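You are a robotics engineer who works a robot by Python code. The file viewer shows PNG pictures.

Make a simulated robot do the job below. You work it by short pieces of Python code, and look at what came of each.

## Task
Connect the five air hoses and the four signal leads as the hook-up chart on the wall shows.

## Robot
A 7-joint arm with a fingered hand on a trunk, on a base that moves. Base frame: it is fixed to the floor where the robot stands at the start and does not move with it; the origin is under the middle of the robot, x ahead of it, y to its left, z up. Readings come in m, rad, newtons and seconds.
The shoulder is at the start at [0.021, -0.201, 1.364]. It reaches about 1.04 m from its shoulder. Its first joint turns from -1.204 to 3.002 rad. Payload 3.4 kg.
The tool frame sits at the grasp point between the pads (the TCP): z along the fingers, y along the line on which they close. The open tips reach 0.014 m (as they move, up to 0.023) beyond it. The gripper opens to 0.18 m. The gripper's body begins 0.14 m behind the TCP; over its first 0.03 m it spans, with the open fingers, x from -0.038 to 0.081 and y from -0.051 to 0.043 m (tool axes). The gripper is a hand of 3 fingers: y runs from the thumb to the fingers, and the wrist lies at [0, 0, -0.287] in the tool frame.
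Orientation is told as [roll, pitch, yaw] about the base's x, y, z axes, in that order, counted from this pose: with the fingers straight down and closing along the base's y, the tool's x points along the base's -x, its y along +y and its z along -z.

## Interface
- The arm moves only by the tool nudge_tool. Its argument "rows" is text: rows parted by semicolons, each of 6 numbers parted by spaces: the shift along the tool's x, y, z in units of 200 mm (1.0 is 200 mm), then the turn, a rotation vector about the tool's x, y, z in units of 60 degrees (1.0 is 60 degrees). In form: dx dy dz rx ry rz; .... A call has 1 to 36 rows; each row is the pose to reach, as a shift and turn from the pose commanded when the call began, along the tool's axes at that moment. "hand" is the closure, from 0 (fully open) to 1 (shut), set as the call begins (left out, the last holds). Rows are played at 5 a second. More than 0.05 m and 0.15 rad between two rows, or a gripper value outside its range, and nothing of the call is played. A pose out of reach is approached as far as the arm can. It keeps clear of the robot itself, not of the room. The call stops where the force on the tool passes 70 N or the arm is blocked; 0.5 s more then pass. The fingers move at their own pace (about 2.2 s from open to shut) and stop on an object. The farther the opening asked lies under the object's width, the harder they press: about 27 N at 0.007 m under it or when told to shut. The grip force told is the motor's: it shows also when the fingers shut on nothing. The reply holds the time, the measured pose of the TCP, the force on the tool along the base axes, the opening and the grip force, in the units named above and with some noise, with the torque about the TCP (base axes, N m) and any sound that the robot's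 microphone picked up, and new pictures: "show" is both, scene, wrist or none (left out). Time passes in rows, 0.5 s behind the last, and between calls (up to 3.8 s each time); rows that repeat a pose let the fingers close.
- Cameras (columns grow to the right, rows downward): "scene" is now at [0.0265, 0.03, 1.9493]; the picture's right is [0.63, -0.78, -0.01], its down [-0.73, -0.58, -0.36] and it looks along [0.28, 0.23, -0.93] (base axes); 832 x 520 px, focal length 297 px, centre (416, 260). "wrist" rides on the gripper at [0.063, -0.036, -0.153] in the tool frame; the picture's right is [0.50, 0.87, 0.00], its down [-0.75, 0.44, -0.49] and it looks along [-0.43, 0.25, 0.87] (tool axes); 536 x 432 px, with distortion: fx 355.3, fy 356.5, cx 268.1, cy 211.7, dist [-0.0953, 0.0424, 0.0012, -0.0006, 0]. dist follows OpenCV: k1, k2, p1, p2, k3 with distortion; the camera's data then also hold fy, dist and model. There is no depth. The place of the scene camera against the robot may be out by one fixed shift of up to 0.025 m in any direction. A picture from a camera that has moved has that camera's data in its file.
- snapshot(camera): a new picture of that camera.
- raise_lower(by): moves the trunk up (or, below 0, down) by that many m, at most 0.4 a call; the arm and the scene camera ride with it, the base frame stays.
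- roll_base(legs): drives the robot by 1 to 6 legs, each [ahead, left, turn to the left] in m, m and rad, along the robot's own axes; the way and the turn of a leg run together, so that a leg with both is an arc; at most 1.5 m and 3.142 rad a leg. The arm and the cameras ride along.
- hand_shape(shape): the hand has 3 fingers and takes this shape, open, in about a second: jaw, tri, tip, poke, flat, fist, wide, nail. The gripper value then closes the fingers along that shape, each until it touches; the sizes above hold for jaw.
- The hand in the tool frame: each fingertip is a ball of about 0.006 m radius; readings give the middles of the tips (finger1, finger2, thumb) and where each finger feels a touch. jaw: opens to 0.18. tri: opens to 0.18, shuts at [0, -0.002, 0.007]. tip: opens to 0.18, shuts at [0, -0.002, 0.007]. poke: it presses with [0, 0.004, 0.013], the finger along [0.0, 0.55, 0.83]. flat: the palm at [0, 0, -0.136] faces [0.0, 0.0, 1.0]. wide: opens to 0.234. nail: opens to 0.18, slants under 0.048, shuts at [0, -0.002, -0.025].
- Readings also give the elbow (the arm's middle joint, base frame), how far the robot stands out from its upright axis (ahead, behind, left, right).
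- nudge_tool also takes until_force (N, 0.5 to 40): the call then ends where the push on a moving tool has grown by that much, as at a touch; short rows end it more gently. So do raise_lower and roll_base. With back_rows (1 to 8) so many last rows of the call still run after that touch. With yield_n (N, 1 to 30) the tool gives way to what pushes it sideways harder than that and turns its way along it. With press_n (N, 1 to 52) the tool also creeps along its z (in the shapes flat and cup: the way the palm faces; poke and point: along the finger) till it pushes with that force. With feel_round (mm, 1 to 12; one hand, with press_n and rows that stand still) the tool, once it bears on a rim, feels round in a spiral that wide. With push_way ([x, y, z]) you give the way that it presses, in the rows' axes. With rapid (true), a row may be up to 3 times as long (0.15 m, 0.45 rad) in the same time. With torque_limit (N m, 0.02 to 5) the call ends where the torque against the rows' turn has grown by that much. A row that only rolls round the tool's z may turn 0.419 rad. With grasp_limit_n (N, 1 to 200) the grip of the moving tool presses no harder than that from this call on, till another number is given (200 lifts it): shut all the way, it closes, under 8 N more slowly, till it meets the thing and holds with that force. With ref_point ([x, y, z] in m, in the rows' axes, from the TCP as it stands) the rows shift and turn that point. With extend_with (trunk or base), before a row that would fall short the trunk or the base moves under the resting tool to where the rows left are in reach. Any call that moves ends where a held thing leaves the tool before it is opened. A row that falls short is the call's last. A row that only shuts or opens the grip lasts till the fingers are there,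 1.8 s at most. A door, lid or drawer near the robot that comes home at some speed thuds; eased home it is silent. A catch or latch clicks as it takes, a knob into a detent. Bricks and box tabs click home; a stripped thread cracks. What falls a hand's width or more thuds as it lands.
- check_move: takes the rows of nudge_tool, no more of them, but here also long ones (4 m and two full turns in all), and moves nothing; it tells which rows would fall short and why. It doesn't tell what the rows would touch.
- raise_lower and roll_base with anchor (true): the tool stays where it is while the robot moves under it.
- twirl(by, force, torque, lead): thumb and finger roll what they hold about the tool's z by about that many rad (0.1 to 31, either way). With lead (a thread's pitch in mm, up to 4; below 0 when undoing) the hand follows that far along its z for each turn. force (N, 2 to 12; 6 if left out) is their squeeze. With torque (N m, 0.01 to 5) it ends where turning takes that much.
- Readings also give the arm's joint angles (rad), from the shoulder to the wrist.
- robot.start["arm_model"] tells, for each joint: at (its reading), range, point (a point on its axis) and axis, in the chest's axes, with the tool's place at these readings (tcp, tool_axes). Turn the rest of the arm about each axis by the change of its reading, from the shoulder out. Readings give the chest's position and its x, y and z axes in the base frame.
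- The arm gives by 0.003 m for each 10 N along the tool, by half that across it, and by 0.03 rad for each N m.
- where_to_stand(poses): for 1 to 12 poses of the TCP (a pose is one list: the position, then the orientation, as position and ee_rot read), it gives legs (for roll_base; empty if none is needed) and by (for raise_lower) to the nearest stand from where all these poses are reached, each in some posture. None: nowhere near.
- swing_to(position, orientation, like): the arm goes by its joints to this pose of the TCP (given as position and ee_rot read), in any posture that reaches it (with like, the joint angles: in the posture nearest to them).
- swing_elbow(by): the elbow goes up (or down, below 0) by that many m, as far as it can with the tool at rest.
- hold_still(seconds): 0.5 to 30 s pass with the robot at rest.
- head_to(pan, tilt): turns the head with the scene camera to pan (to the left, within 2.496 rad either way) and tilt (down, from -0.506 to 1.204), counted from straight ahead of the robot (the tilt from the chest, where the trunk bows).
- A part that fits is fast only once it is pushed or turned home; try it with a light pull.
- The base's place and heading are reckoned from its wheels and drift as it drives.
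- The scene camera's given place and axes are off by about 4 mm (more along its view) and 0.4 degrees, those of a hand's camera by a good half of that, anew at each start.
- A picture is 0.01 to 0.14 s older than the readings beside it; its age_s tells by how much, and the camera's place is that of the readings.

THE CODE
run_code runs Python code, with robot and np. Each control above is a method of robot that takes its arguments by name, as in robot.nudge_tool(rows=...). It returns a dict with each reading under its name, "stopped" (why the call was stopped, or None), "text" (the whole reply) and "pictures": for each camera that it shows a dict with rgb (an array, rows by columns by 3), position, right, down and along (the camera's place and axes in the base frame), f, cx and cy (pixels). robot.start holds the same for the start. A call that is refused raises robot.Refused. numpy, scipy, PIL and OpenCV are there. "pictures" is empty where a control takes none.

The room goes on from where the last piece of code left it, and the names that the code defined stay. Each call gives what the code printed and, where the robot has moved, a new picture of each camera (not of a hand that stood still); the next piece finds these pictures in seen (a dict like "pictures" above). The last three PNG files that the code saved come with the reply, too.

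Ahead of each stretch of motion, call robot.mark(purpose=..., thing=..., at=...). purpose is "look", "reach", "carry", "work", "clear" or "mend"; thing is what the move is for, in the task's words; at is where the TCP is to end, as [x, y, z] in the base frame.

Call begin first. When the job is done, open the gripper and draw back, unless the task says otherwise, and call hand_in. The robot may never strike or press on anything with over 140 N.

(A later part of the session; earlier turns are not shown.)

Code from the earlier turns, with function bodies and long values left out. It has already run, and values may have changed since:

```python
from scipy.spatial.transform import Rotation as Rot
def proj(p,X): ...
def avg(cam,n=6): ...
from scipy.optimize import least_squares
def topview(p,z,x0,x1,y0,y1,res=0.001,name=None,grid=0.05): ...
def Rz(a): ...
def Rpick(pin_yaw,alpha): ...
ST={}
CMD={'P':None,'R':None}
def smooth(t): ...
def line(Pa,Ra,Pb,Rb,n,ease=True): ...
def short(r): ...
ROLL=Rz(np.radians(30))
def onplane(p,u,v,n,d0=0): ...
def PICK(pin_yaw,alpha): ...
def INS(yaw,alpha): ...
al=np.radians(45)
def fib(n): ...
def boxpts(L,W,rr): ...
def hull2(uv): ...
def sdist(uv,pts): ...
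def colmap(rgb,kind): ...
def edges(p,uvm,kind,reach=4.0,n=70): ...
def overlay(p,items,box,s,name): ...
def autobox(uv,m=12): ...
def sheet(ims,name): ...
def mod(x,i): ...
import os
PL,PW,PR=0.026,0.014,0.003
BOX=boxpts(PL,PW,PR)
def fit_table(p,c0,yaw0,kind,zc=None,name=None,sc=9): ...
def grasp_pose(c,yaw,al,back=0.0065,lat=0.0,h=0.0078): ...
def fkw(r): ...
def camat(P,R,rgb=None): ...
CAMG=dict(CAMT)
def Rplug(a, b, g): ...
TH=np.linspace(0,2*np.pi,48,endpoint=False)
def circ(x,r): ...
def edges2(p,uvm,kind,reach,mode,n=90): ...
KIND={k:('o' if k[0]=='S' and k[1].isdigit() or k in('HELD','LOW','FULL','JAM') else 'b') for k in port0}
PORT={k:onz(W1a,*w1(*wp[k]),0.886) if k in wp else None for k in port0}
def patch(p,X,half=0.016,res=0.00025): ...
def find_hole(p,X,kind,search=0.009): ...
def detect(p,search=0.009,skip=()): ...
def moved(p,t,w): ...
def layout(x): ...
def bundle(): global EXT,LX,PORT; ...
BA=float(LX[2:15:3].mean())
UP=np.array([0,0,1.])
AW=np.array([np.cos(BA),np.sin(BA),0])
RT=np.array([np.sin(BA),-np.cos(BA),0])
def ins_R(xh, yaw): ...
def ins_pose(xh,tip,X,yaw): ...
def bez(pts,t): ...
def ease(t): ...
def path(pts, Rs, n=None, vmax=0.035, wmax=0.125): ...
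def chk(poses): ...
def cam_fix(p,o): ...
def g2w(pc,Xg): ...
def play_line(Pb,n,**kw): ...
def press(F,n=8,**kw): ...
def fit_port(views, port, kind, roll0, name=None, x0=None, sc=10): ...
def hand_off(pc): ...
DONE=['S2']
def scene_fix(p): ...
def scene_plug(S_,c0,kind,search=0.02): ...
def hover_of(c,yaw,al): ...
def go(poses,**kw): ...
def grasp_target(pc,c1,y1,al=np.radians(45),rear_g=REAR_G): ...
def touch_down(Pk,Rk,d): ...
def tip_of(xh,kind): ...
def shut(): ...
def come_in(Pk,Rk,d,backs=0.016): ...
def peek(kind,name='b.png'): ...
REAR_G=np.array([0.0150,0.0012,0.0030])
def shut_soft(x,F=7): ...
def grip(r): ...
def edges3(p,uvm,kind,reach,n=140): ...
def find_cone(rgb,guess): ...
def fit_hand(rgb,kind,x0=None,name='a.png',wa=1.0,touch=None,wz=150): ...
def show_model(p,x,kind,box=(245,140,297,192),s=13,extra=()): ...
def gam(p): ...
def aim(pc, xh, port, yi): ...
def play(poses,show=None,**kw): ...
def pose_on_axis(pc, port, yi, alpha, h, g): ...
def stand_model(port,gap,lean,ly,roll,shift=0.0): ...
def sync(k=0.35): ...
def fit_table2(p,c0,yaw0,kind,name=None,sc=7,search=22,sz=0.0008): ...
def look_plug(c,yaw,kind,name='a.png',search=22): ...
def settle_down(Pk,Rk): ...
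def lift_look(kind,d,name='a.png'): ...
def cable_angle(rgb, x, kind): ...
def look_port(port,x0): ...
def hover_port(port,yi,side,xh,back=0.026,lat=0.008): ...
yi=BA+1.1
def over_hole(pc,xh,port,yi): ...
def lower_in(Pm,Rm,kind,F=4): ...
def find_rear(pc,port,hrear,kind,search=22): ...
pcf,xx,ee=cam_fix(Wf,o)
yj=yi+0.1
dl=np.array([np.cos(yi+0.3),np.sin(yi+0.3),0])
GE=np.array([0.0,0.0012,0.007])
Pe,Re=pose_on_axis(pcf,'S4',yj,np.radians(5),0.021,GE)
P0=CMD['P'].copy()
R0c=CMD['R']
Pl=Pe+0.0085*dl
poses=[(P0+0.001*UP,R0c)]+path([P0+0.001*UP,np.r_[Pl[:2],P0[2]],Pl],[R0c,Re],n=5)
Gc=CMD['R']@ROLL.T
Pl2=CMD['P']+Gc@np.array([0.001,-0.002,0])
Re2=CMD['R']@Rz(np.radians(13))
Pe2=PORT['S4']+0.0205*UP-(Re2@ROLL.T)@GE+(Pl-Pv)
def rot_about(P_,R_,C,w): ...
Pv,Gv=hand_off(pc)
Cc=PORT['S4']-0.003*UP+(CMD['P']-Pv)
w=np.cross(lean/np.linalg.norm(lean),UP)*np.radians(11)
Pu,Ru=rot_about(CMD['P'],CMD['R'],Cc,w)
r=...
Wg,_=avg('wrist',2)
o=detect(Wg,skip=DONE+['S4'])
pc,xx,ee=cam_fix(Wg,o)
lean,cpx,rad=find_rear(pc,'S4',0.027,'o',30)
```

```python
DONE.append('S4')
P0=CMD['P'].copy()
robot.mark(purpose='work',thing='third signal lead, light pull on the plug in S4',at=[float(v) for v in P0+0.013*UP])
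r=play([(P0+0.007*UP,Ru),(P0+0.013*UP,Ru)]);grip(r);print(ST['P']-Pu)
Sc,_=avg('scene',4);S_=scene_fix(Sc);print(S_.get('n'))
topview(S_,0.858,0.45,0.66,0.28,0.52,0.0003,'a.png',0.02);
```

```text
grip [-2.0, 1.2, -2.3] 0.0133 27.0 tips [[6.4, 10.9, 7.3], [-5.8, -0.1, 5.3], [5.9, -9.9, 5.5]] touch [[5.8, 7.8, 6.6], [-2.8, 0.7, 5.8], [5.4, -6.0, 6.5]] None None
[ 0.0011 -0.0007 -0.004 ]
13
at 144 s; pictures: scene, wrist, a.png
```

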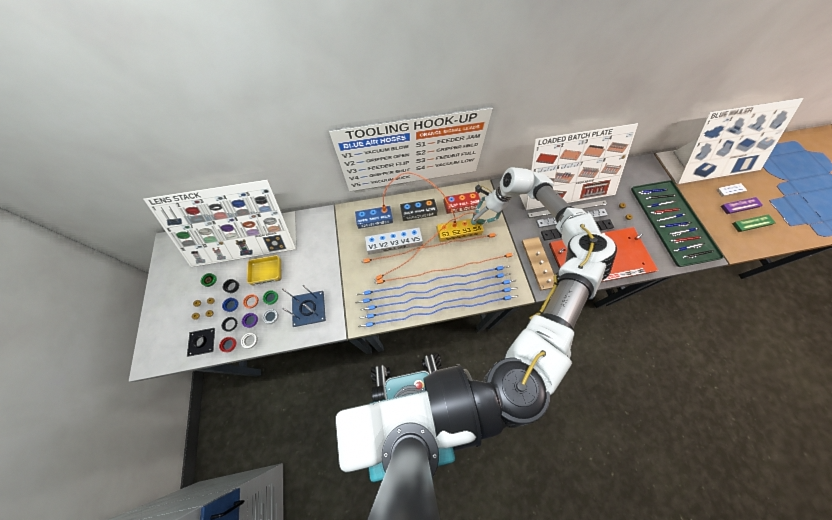

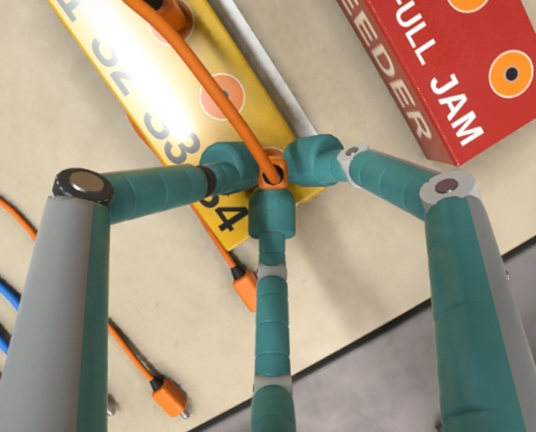

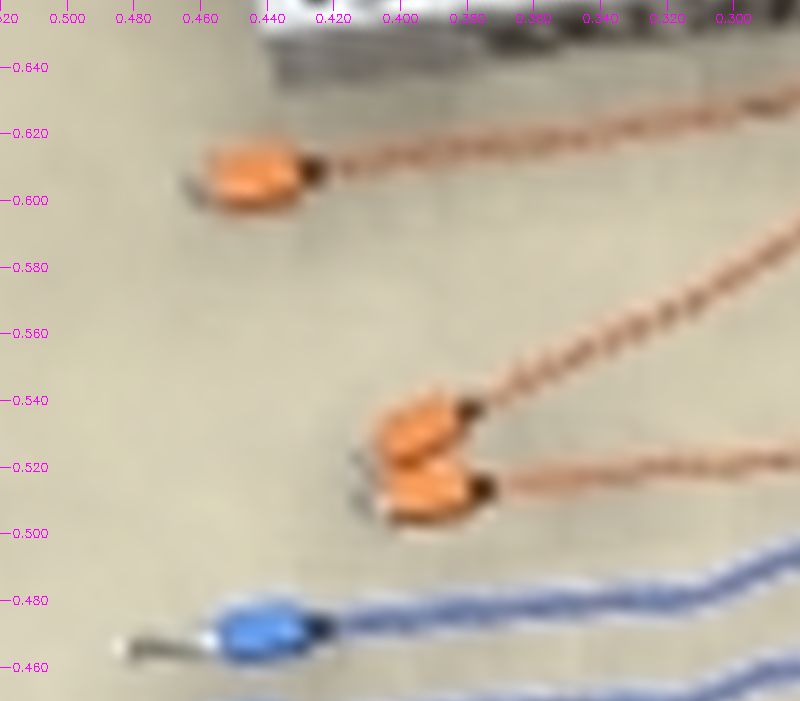

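```python
def transit(Pa,Rk,yi,via,Rmid=None,hand=0.85,rise=0.07,thing=''):
    P0=CMD['P'].copy();R0c=CMD['R'];dd=np.array([np.cos(yi),np.sin(yi),0])
    up=[(P0+s*rise*UP-(0.3*s+0.7*s*s)*0.035*dd,R0c) for s in (0.0,0.15,0.5)]
    Rs=[R0c,Rk] if Rmid is None else [R0c,Rmid,Rk]
    poses=up+path([up[-1][0]]+via+[Pa],Rs,vmax=0.047,wmax=0.147)
    if len(poses)>36: raise RuntimeError('too long %d'%len(poses))
    print('rows',len(poses))
    r=go(poses,hand=hand);sync();return r
c=np.array([0.530,0.394,0.857]);yaw=2.0
Pa,Rk,Pk=hover_of(c,yaw,al);Pa=Pa-0.008*np.array([np.cos(yaw),np.sin(yaw),0])
robot.mark(purpose='reach',thing='left plug of the third signal lead',at=[float(v) for v in Pk])
P0=CMD['P']
r=transit(Pa,Rk,yi,[P0+0.17*UP-0.06*AW+0.05*RT,np.array([0.54,0.18,1.07]),Pa+0.09*UP+0.03*RT],Rmid=INS(BA,0.0));print(short(r))
pc,c1,y1=look_plug(c,yaw,'o')
```

```text
rows 26
time: 150.4
position: [0.5398, 0.3688, 0.9057]
ee_rot: [0.46, -0.661, 1.318]
force: [-0.1, -0.4, 0.2]
torque: [-0.01, -0.03, 0.0]
width: 0.0271
gripper_force: 0.1
fingertips: [[0.0171, 0.01, 0.0066], [-0.0181, 0.0103, 0.0068], [-0.001, -0.0201, 0.0073]]
joint angles: [1.248, 0.668, -1.857, 1.321, -0.78, 0.913, 0.391]
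joints allow a turn about the tool's z of: [2.967, -3.491]
plug [0.5282 0.3969 0.8555] 2.044 res 0.12 53 ports []
at 150 s; pictures: scene, wrist, a.png
```

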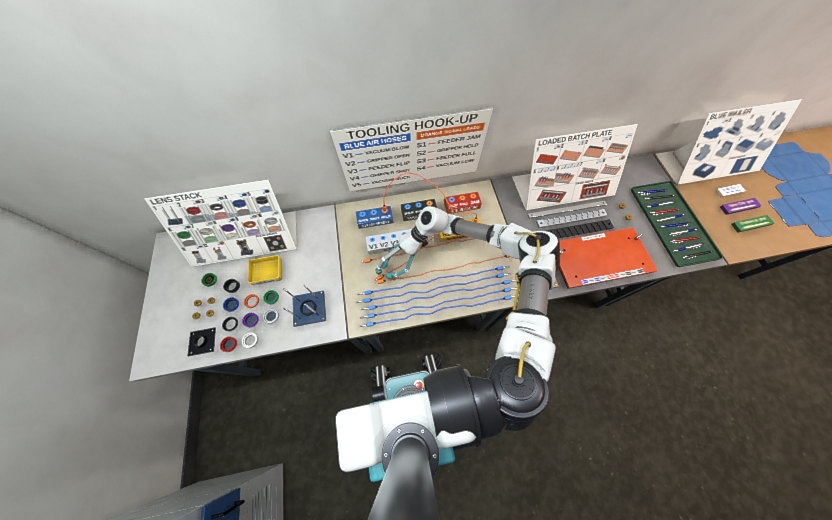

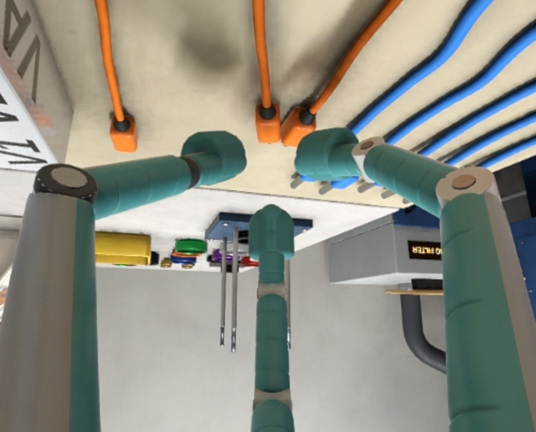

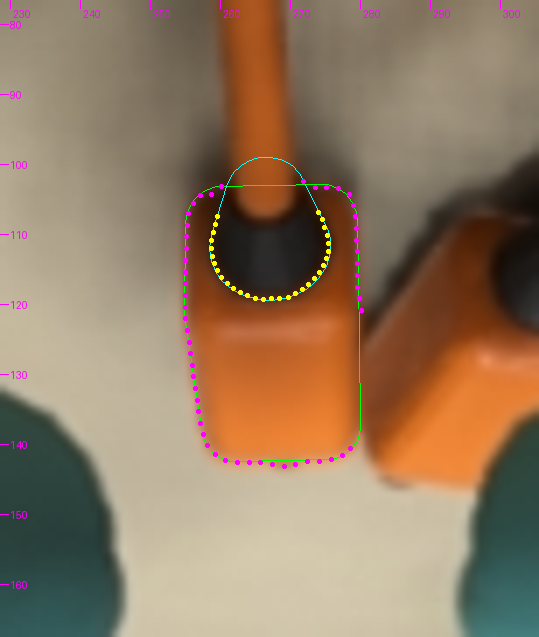

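```python
def wedge_in(Pk,Rk,d,B=0.024,bias=0.0):
    lat=(Rk@ROLL.T)[:,1]
    Pa=Pk-B*d+0.009*UP+bias*lat
    n=max(3,int(np.ceil(Rot.from_matrix(Rk@CMD['R'].T).magnitude()/0.1)))
    poses=line(CMD['P'],CMD['R'],Pa,Rk,n,False)
    prof=[(0.97,0.004,1),(0.75,0.0022,1),(0.47,0.0018,0.8),(0.2,0.0016,0.4),(0,0.0008,0),(0,-0.0014,0),(0,-0.0036,0),(0,-0.0058,0)]
    poses+=[(Pk-b*B*d+h*UP+bias*s*lat,Rk) for b,h,s in prof]
    r=play(poses,until_force=3);off=ST['P']-Pk
    ok=bool(r['stopped']) and abs(off[2])<0.0035 and abs(off@d)<0.004
    if r['stopped']: CMD['R']=Rk
    if ok: CMD['P']=np.r_[Pk[:2],ST['P'][2]]
    print('stop',r['stopped'] and r['stopped'][:18],'of',len(poses),'off',off,r.get('touch'),ok);return r,ok
def grasp_target(pc,c1,y1,al=np.radians(45),rear_g=None):
    rear_g=REAR_G if rear_g is None else rear_g
    Pv,Gv=hand_off(pc);d=np.array([np.cos(y1),np.sin(y1),0]);G=Rpick(y1,al)
    Pk=c1-d*PL/2-G@rear_g+(CMD['P']-Pv);Pk[2]=0.8700
    return Pk,G@ROLL,d
Pk,Rk,d=grasp_target(pc,c1,y1);print(Pk)
r,ok=wedge_in(Pk,Rk,d,0.022,-0.002)
x=peek('o')
```

```text
[0.5313 0.3916 0.87  ]
stop stopped in row 11: of 11 off [ 0.0004 -0.0017 -0.0005] [None, None, [0.0037, -0.0209, 0.0136]] True
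before shut: rear [0.0149 0.0004 0.0031] [45.   0.  -0.3] 0.11 124 33
at 154 s; pictures: scene, wrist, b.png
```

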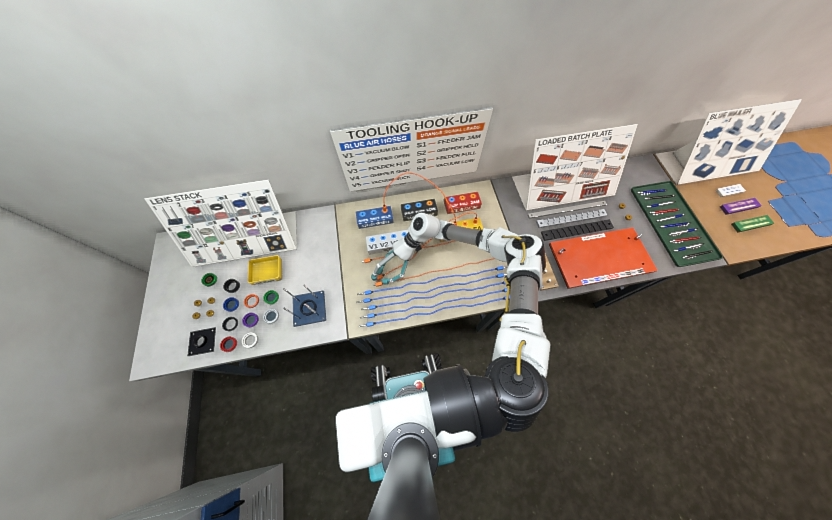

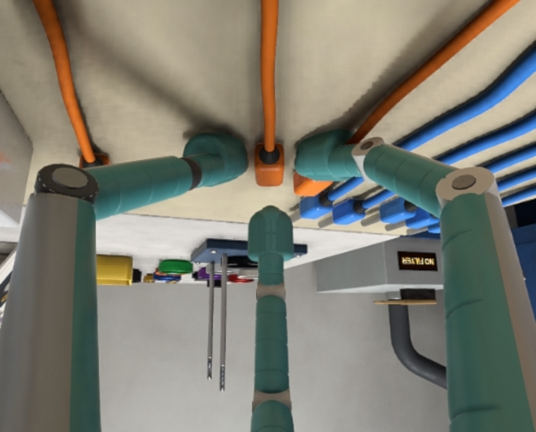

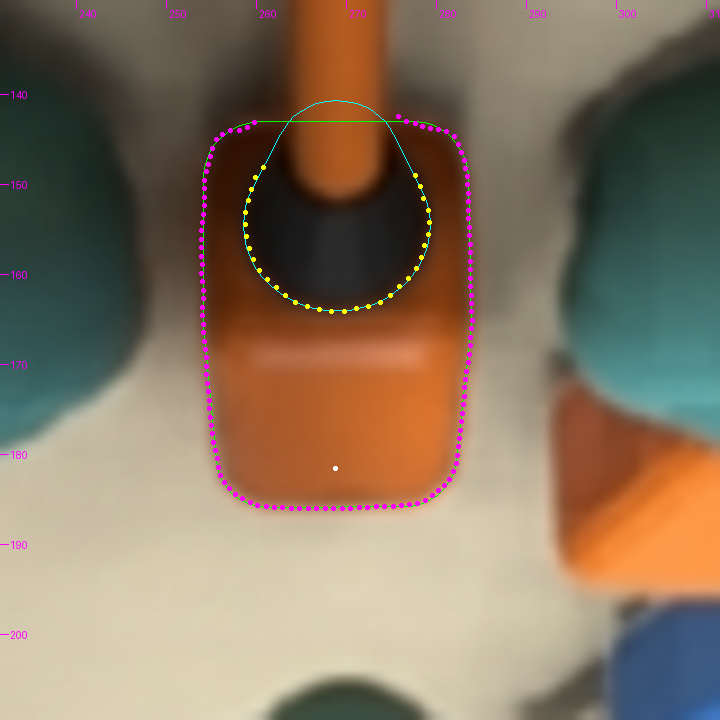

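```python
Sc,_=avg('scene',4);S_=scene_fix(Sc)
tr=np.array([(325,395),(322,350),(328,305),(352,262),(395,220),(440,197),(475,194),(520,204),(570,232),(620,270),(665,315),(700,360),(722,400)])/6+[330,140]-0.5
def fit_arch(pA,pB,obs,L=0.49,n=26):
    A=PORT[pA]+0.034*UP;B=PORT[pB]+0.034*UP;t=np.linspace(0,1,n)
    X0=A+(B-A)*(0.5-0.5*np.cos(np.pi*t))[:,None]+np.outer(np.sin(np.pi*t),[0.03,0,0.16])
    def f(x):
        X=np.r_[[A-0.02*UP,A],x.reshape(-1,3),[B,B-0.02*UP]];out=[(np.linalg.norm(np.diff(X[1:-1],axis=0),axis=1)-L/(n-1))/0.0005,(np.diff(X,2,axis=0)/0.006).ravel()]
        for p,pts in obs:
            uv=proj(p,X);a,b=uv[:-1],uv[1:]
            for q in pts:
                s=np.clip(((q-a)*(b-a)).sum(1)/((b-a)**2).sum(1),0,1);out.append([np.linalg.norm(a+s[:,None]*(b-a)-q,axis=1).min()/0.7])
        return np.concatenate(out)
    return np.r_[[A],least_squares(f,X0[1:-1].ravel(),x_scale=0.01,max_nfev=60).x.reshape(-1,3),[B]]
A1=fit_arch('HELD','S2',[(S_,tr)]);print(A1[::2])
overlay(Sc,[('line',proj(S_,A1),(0,255,0))],(340,150,520,300),6,'a.png');
```

```text
[[0.8205 0.3612 0.9257]
 [0.8322 0.3591 0.963 ]
 [0.8501 0.3488 0.9962]
 [0.8663 0.3254 1.023 ]
 [0.8778 0.2941 1.0435]
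 [0.8796 0.257  1.0551]
 [0.868  0.2197 1.0544]
 [0.8484 0.1869 1.0456]
 [0.8259 0.1574 1.033 ]
 [0.8014 0.131  1.0173]
 [0.7756 0.1086 0.9981]
 [0.7501 0.0908 0.9742]
 [0.7294 0.0769 0.944 ]]
at 154 s; pictures: a.png
```

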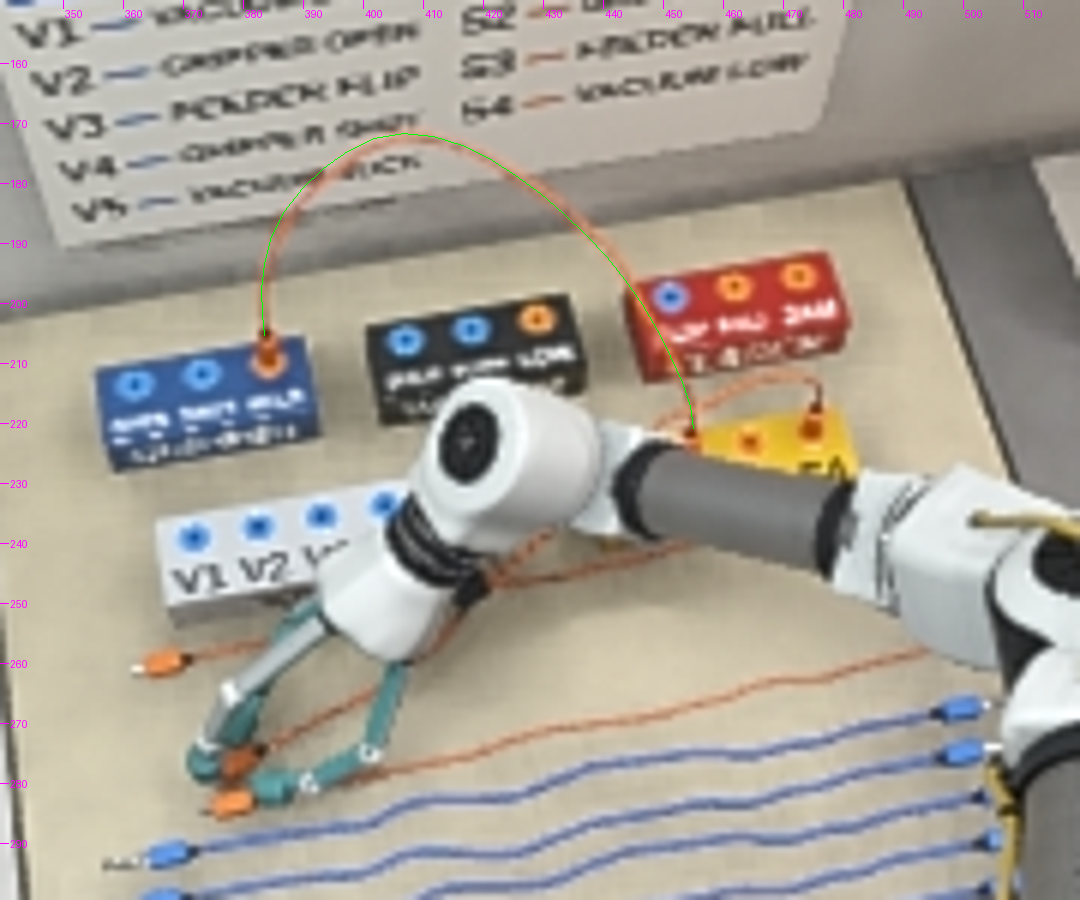

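```python
r=shut_soft(x)
robot.mark(purpose='carry',thing='third signal lead, plug to VACUUM LOW',at=[float(v) for v in PORT['LOW']+0.025*UP])
xh,Wb=lift_look('o',d,'b.png')
yi=BA-0.4
Ph,Rh,Pend=hover_port('LOW',yi,-1,xh)
P0=CMD['P'];R0c=CMD['R']
poses=path([P0,P0+0.17*UP+0.02*RT,np.array([0.68,0.24,1.13]),Ph+[-0.06,0.03,0.07],Ph],[R0c,Rh],vmax=0.035,wmax=0.12)
print(len(poses))
r=go(poses);grip(r);sync()
Wa,o,pc,xh2,tp,tw,ax=look_port('LOW',xh)
```

```text
grip [0.4, 0.2, 0.2] 0.012 4.8 tips [[5.9, 12.3, 6.5], [-9.3, 0.5, 7.6], [6.1, -10.4, 6.5]] touch [[6.1, 8.3, 7.8], [-7.7, 0.4, 12.8], [5.4, -6.0, 7.0]] None None
grip [1.0, 0.7, -0.4] 0.0123 5.0 tips [[5.9, 12.3, 6.5], [-9.1, -0.4, 7.4], [6.1, -10.4, 6.5]] touch [[5.8, 8.1, 5.9], [-8.1, 0.8, 11.6], [5.7, -5.8, 7.5]] None None
held [0.0138 0.0025 0.0017] [45.  -0.6 -0.5] [-0.0116  0.0021  0.0272] [np.float64(0.09526128357703101), 53, 33]
20
grip [-0.3, -0.2, -0.3] 0.0122 4.9 tips [[5.9, 12.3, 6.5], [-7.2, 0.3, 7.2], [6.1, -10.4, 6.5]] touch [[5.5, 7.1, 6.9], [-6.0, -0.8, 12.2], [5.8, -6.5, 6.9]] None None
in hand [ 0.0154  0.0023 -0.0017] [43.9 -0.2 -0.5] res 0.45 18 31 | ports ['S1', 'FLIP', 'FULL', 'JAM'] [ 0.0007  0.0003 -0.0009  0.0008 -0.0008  0.0012] 0.1 
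 tip-port [-0.0276  0.0026  0.017 ] axis [ 0.0111 -0.0121 -0.9999]
at 162 s; pictures: scene, wrist, b.png, a.png
```

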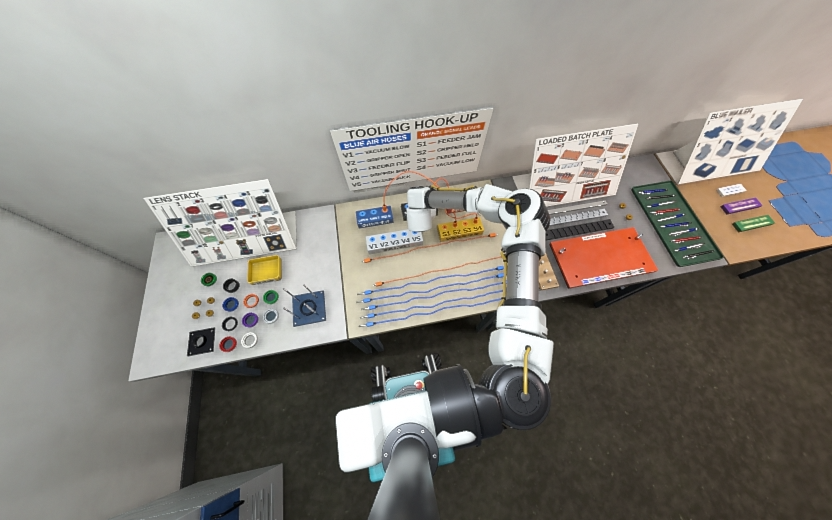

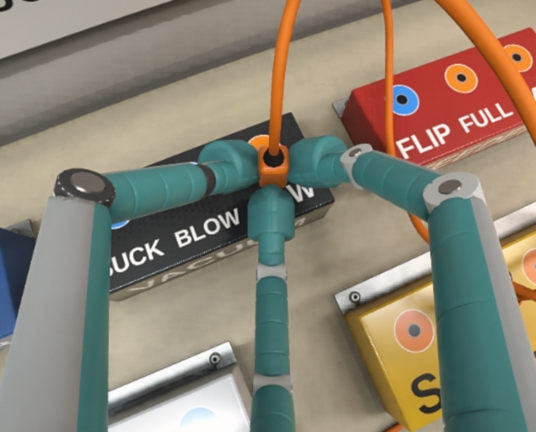

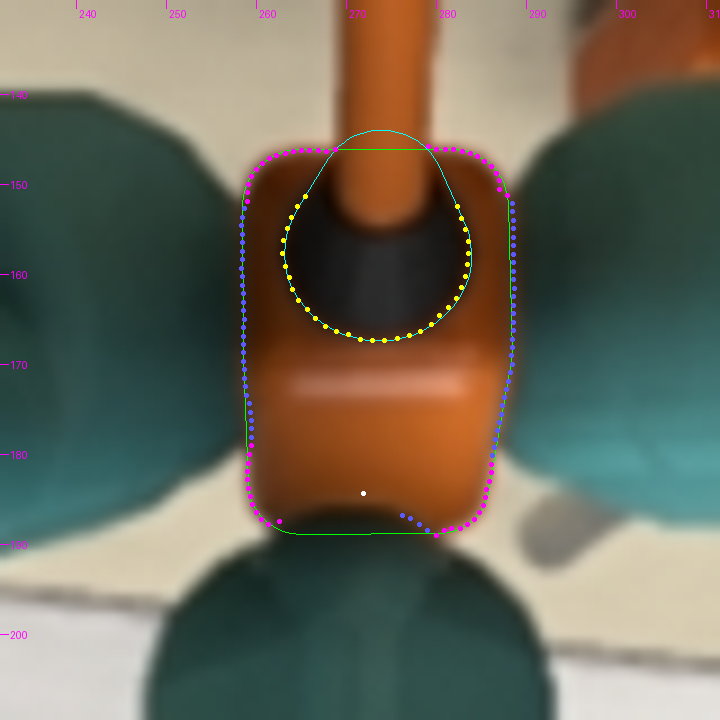

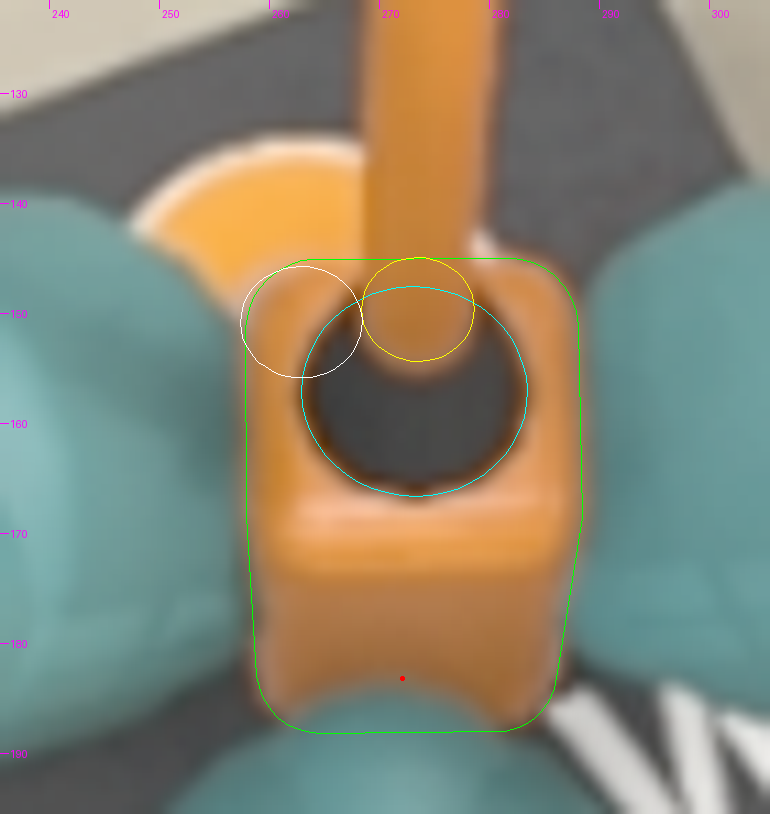

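```python
def refit_held(rgb,kind,x0):
    # same depth as at the lift; only sideways place and angles are fitted
    p=dict(CAMG);p['rgb']=rgb;B=BOX+[PL/2,0,0]
    full=lambda y:np.r_[y[0],y[1],x0[2]+(x0[0]-y[0])*np.tan(x0[3])*0.5,y[2],y[3],y[4],0.00482]
    mb=lambda x:proj(p,x[:3]+B@Rplug(*x[3:6]).T)
    mc=lambda x:proj(p,x[:3]+np.r_[circ(0,x[6]),circ(-0.008,0.003)]@Rplug(*x[3:6]).T)
    y=np.r_[x0[0],x0[1],x0[3],x0[4],0,0.0];yp=y.copy()
    for reach in (6,4,2.5,1.5):
        x=full(y);E,H=edges3(p,mb(x),kind,reach);C=edges2(p,mc(x),kind,reach,'cone',50)
        def f(y):
            x=full(y);h=sdist(mb(x),H)-y[5]
            return np.r_[sdist(mb(x),E)-y[5],np.where(h>0,h,0.08*h),sdist(mc(x),C),(y[2:5]-yp[2:5])*np.array([12,25,25]),y[5]*2]
        y=least_squares(f,y,loss='soft_l1',f_scale=0.4,x_scale=[1e-3]*2+[.03]*3+[0.3]).x
    x=full(y);return x,tip_of(x,kind),np.median(np.abs(sdist(mb(x),E)-y[5])) if len(E) else 9,len(E),len(C)
def look_port(port,x0,img=None,name='a.png'):
    kind=KIND[port];Wa=img or avg('wrist',4)[0]
    xh,tp,e,n1_,n2_=refit_held(Wa['rgb'],kind,x0)
    o=detect(Wa,skip=DONE);pc,xx,ee=cam_fix(Wa,o)
    tw=g2w(pc,tp);ax=tw-g2w(pc,xh[:3]);ax/=np.linalg.norm(ax)
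    print('in hand',xh[:3],np.degrees(xh[3:6]).round(1),'res',round(e,2),n1_,n2_,'| ports',list(o),xx,round(ee,2),'\n tip-port',tw-PORT[port],'axis',ax)
    ring=PORT[port]+np.c_[circ(0,0.0034)[:,1:],np.zeros(48)];big=PORT[port]+np.c_[circ(0,0.0113)[:,1:],np.zeros(48)]
    show_model(gam(Wa),xh,kind,box=(236,126,306,204),s=10,extra=[('hull',proj(pc,ring),(255,255,255)),('hull',proj(pc,big),(255,0,255)),('pts',proj(CAMG,tp),(255,0,0))]).save(name);os.remove('t.png')
    return Wa,o,pc,xh,tp,tw,ax
Wa,o,pc,xh2,tp,tw,ax=look_port('LOW',xh,Wa,'b.png')
robot.mark(purpose='carry',thing='third signal lead, plug to VACUUM LOW',at=[float(v) for v in Pend])
Pm,Rm,xh3,sh,err,o=over_hole(pc,xh2,'LOW',yi)
```

```text
in hand [0.0143 0.0024 0.0014] [44.7 -0.1 -0.4] res 0.24 15 30 | ports ['S1', 'FLIP', 'FULL', 'JAM'] [ 0.0007  0.0003 -0.0009  0.0008 -0.0008  0.0012] 0.1 
 tip-port [-0.0267  0.0022  0.0139] axis [-0.0022 -0.0095 -1.    ]
in hand [0.0139 0.0024 0.0016] [52.2  3.5  0.5] res 0.34 28 24 | ports ['BLOW', 'FULL'] [ 0.0002  0.0006  0.0008 -0.0001 -0.0006  0.0011] 0.03 
 tip-port [-0.0046 -0.0017  0.0056] axis [-0.1457 -0.0242 -0.989 ]
shift in hand [0.0052 0.0008 0.    ]
at 163 s; pictures: scene, wrist, b.png, a.png
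```

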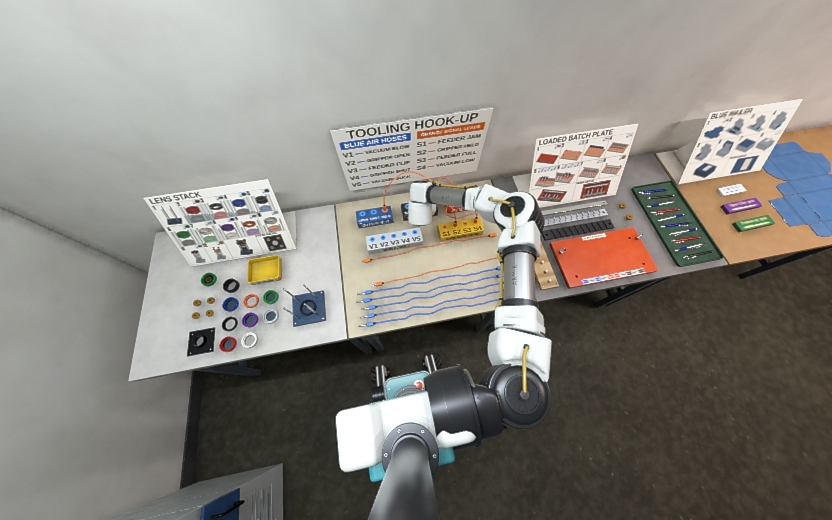

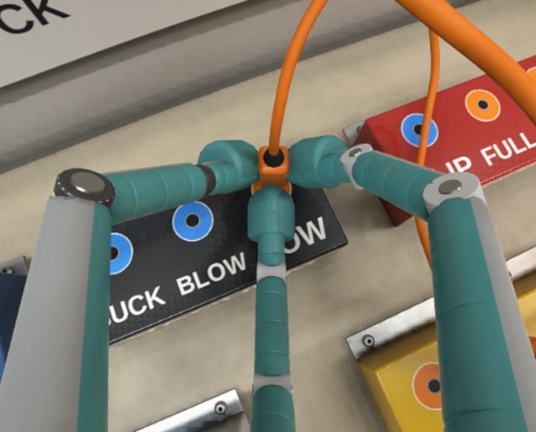

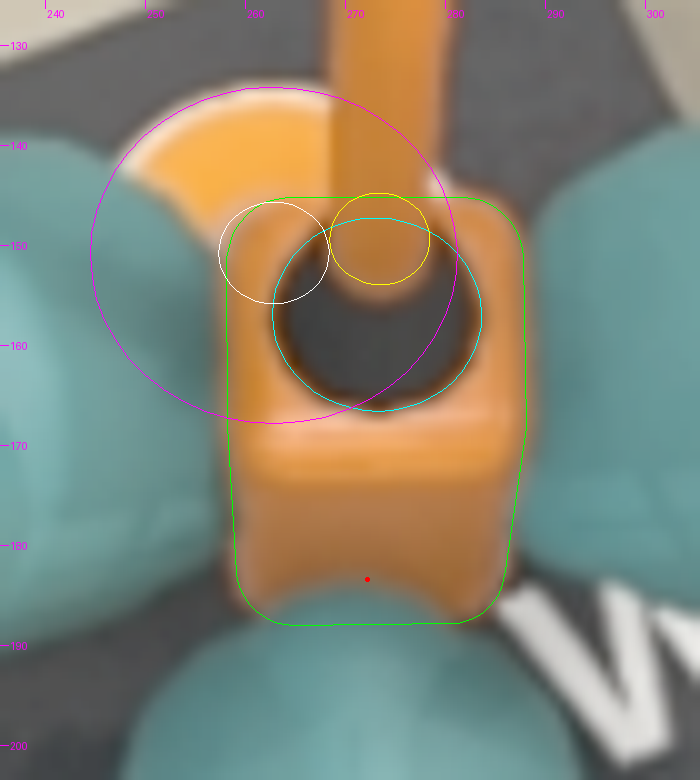

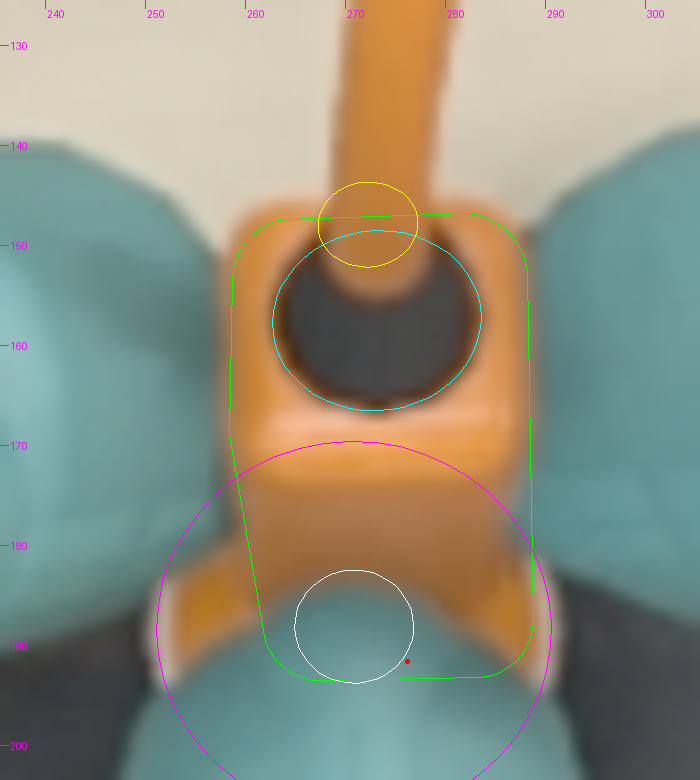

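```python
def collar(rgb,x,kind):
    p=dict(CAMG);p['rgb']=rgb;uv=proj(p,x[:3]+circ(0,0.00482)@Rplug(*x[3:6]).T);z=np.zeros(2)
    for reach in (4,2,1.5):
        C=edges2(p,uv+z,kind,reach,'cone',60);z=least_squares(lambda z:sdist(uv+z,C),z,loss='cauchy',f_scale=0.4).x
    return z
def check_over(port,xh,name='a.png'):
    kind=KIND[port];Wa,_=avg('wrist',3);o=detect(Wa,skip=DONE+[port]);pc,xx,ee=cam_fix(Wa,o);tp=tip_of(xh,kind)
    err=g2w(pc,tp)-PORT[port];z=collar(Wa['rgb'],xh,kind)
    print('over hole: err',err,'collar shift px',z.round(2),'ports',list(o),round(ee,2))
    ring=PORT[port]+np.c_[circ(0,0.0034)[:,1:],np.zeros(48)];big=PORT[port]+np.c_[circ(0,0.0113)[:,1:],np.zeros(48)]
    show_model(gam(Wa),xh,kind,box=(236,132,306,212),s=9,extra=[('hull',proj(pc,ring),(255,255,255)),('hull',proj(pc,big),(255,0,255)),('pts',proj(CAMG,tp),(255,0,0))]).save(name);os.remove('t.png')
    return err,z,o,pc
err,z,o,pc=check_over('LOW',xh2)
Pm=Pm-0.7*np.r_[err[:2],0]
robot.mark(purpose='work',thing='third signal lead, plug into VACUUM LOW',at=[float(v) for v in Pm-0.01*UP])
r,dep=lower_in(Pm,Rm,'o',3)
err,z,o,pc=check_over('LOW',xh2,'b.png')
```

```text
over hole: err [ 0.0006 -0.0009  0.0056] collar shift px [0.15 0.06] ports ['BLOW', 'FULL'] 0.03
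depth 0.0078 lat [0.0004 0.0001]
grip [-0.7, -0.8, -1.2] 0.0129 6.2 tips [[5.9, 12.3, 6.5], [-7.1, 1.0, 7.1], [5.8, -9.5, 6.6]] touch [[5.4, 6.8, 6.6], [-5.8, -0.5, 12.5], [5.9, -5.0, 6.5]] stopped in row 8: the force on the tool changed by as much as was asked; the commanded pose now lies on the row's line, as far along as the tool got None
over hole: err [ 0.0006 -0.0003 -0.0077] collar shift px [-0.08 -1.11] ports ['BLOW', 'FULL'] 0.02
at 165 s; pictures: scene, wrist, a.png, b.png
```

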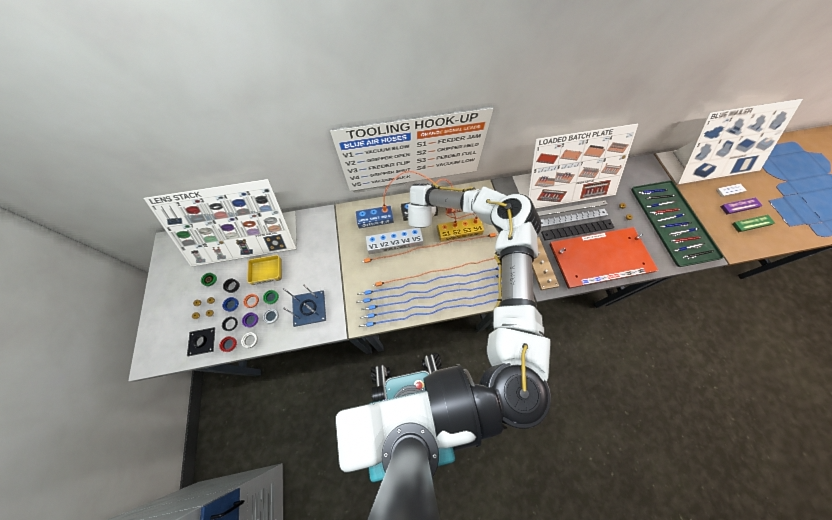

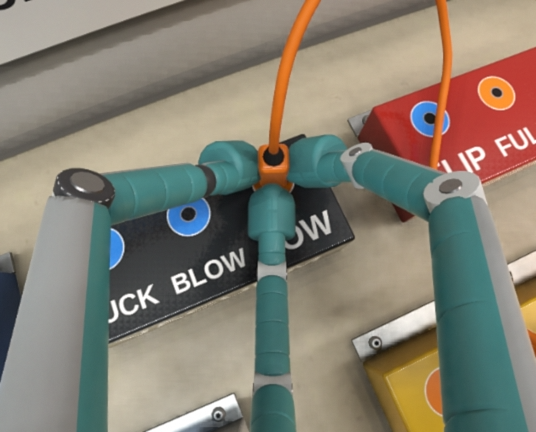

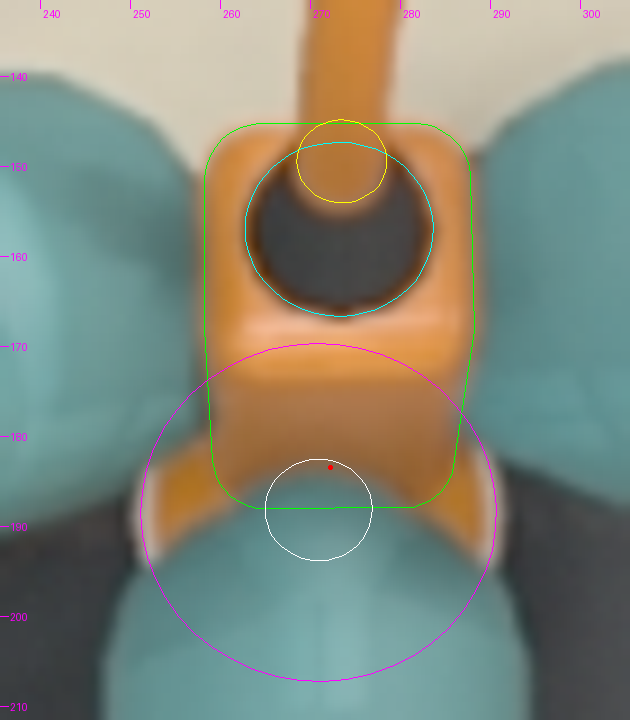

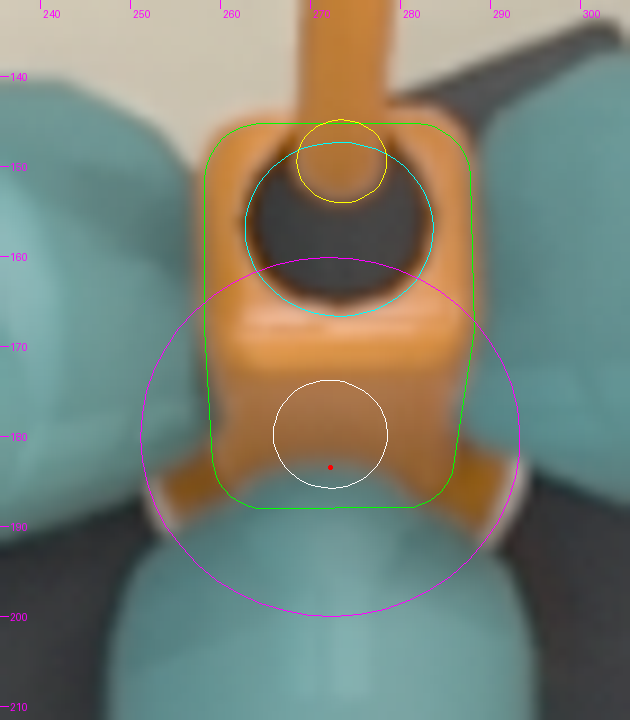

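```python
PIV=np.array([0.0058,0.0002,0.0066])
def tip_up(xh,yi,target=18,down=0.0015,fwd=0.001,**kw):
    G=CMD['R']@ROLL.T;C=CMD['P']+G@PIV;ang=xh[3]-np.radians(target);dd=np.array([np.cos(yi),np.sin(yi),0])
    w=np.cross(UP,dd)*ang;n=max(2,int(np.ceil(ang/0.11)))
    poses=[]
    for s in np.linspace(0,1,n+1)[1:]:
        P_,R_=rot_about(CMD['P'],CMD['R'],C,w*s);poses.append((P_-down*UP*min(1,2*s)+fwd*dd*s,R_))
    print('tool z',poses[-1][1][:,2],np.degrees(np.arccos(-poses[-1][1][2,2])))
    r=go(poses,**kw);grip(r);return r
r=tip_up(xh2,yi)
def stand_look(port,name='a.png',h=0.029):
    Wg,_=avg('wrist',2);o=detect(Wg,skip=DONE+[port]);pc,xx,ee=cam_fix(Wg,o)
    lean,cpx,rad=find_rear(pc,port,h,KIND[port],25);print('lean',lean,cpx,list(o))
    overlay(gam(Wg),[('hull',cpx+np.c_[np.cos(TH),np.sin(TH)]*rad,(0,255,255)),('pts',proj(pc,PORT[port]+np.outer([0,h],UP)),(255,0,0))],(225,125,315,215),8,name)
    return pc,lean
pc,lean=stand_look('LOW')
```

```text
tool z [ 0.3005 -0.087  -0.9498] 18.23720824406857
grip [1.1, -0.4, 1.4] 0.0123 5.4 tips [[5.9, 12.3, 6.5], [-3.1, 0.3, 5.1], [5.8, -9.5, 6.6]] touch [[5.4, 8.1, 7.0], [0.3, 1.0, 6.8], [6.0, -6.0, 6.9]] None None
lean [ 0.0009 -0.0011  0.    ] [274.184  164.9671] ['V5', 'S1']
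at 167 s; pictures: scene, wrist, a.png
```

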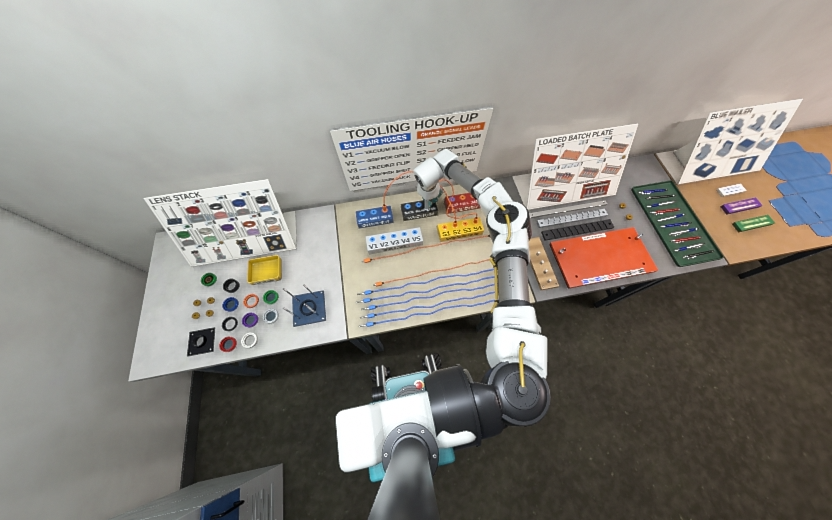

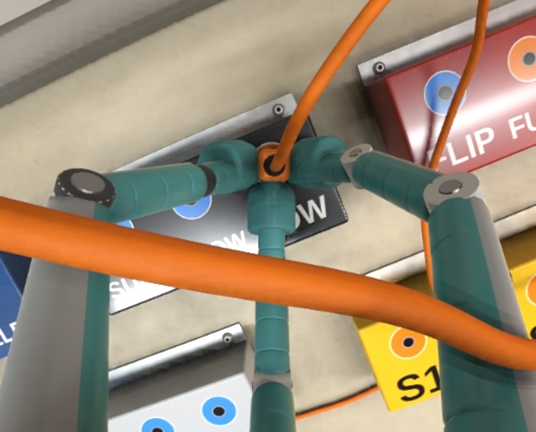

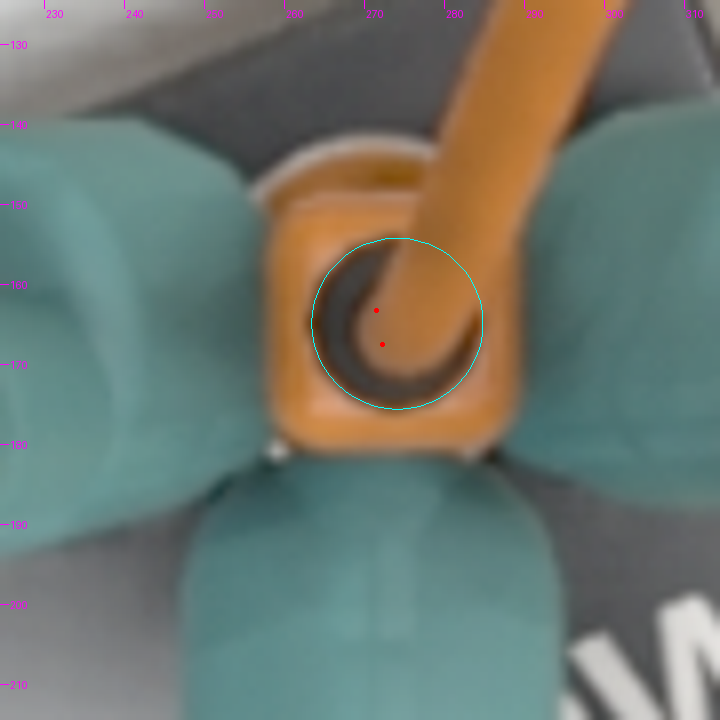

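```python
def press_home(depth=0.015,F=22,corr=np.zeros(3)):
    P0=CMD['P'].copy()+corr;R_=CMD['R']
    r=play([(P0,R_),(P0-0.001*UP,R_)]+[(P0-depth*s*UP,R_) for s in (0.4,0.75,1.0)],grasp_limit_n=F);grip(r);print('sunk',ST['P']-P0)
    return r,P0
def pull_try(P0,depth=0.015):
    R_=CMD['R'];sunk=(P0-ST['P'])[2];f=ST['r']['force'][2]
    neutral=sunk-max(f,0)*0.00015
    r=play([(P0-(neutral+0.001)*UP,R_),(P0-(neutral-0.005)*UP,R_)]);grip(r);print('pulled',ST['P']-P0,'asked',CMD['P']-P0);return r
robot.mark(purpose='work',thing='third signal lead, press the plug home in VACUUM LOW',at=[float(v) for v in CMD['P']-0.007*UP])
r,Pp=press_home(corr=-0.5*lean)
if r.get('heard')=='snap' and not r['stopped']: r=pull_try(Pp)
pc,lean=stand_look('LOW',h=0.026)
```

```text
grip [-4.9, 3.5, 5.5] 0.0087 0.0 tips [[-3.2, 8.4, 5.2], [3.3, 0.6, 1.9], [5.1, -8.2, 6.2]] touch [[-4.6, 8.0, 8.1], None, [4.8, -3.7, 6.0]] None None
sunk [-0.0005  0.0031 -0.0108]
lean [ 0.0038 -0.0027  0.    ] [276.8534 154.2798] ['V5', 'S1', 'FLIP']
at 169 s; pictures: scene, wrist, a.png
```

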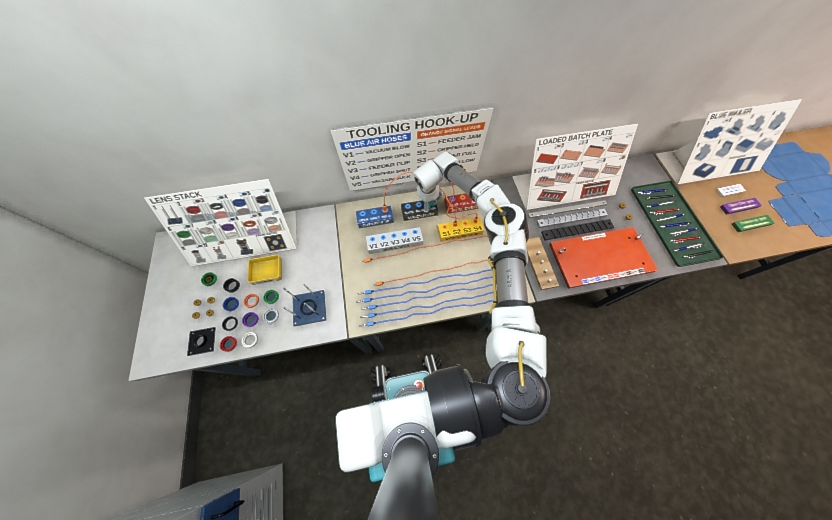

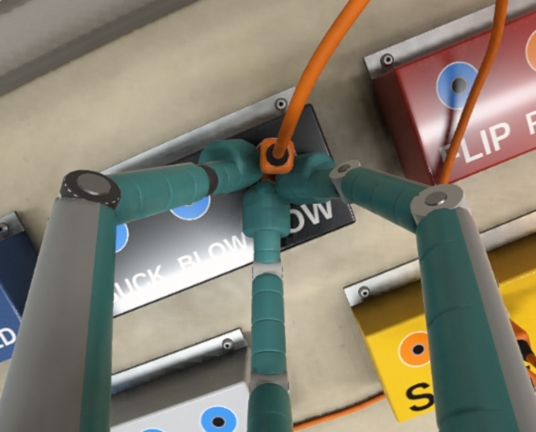

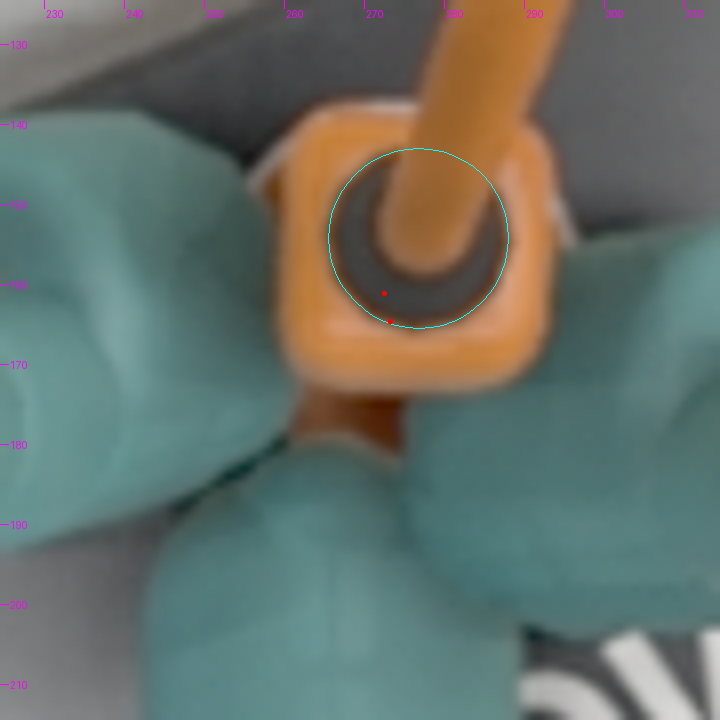

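```python
robot.mark(purpose='mend',thing='plug in VACUUM LOW, take it deeper to press it home',at=[float(v) for v in Pp])
dd=np.array([np.cos(yi),np.sin(yi),0])
R_=CMD['R']
r=play([(Pp-0.009*UP-0.002*dd,R_),(Pp-0.003*UP,R_),(Pp+0.001*UP+0.005*dd,R_),(Pp+0.001*UP+0.008*dd,R_)],hand=0.84);grip(r)
pc,lean=stand_look('LOW')
```

```text
grip [-0.5, 0.1, 1.2] 0.03 0.0 tips [[10.5, 18.8, 6.9], [-21.6, -0.2, 8.2], [11.4, -18.3, 7.1]] touch [] None None
lean [ 0.0033 -0.0011  0.    ] [270.8607 176.7301] ['V5', 'S1', 'SUCK', 'BLOW']
at 170 s; pictures: scene, wrist, a.png
```

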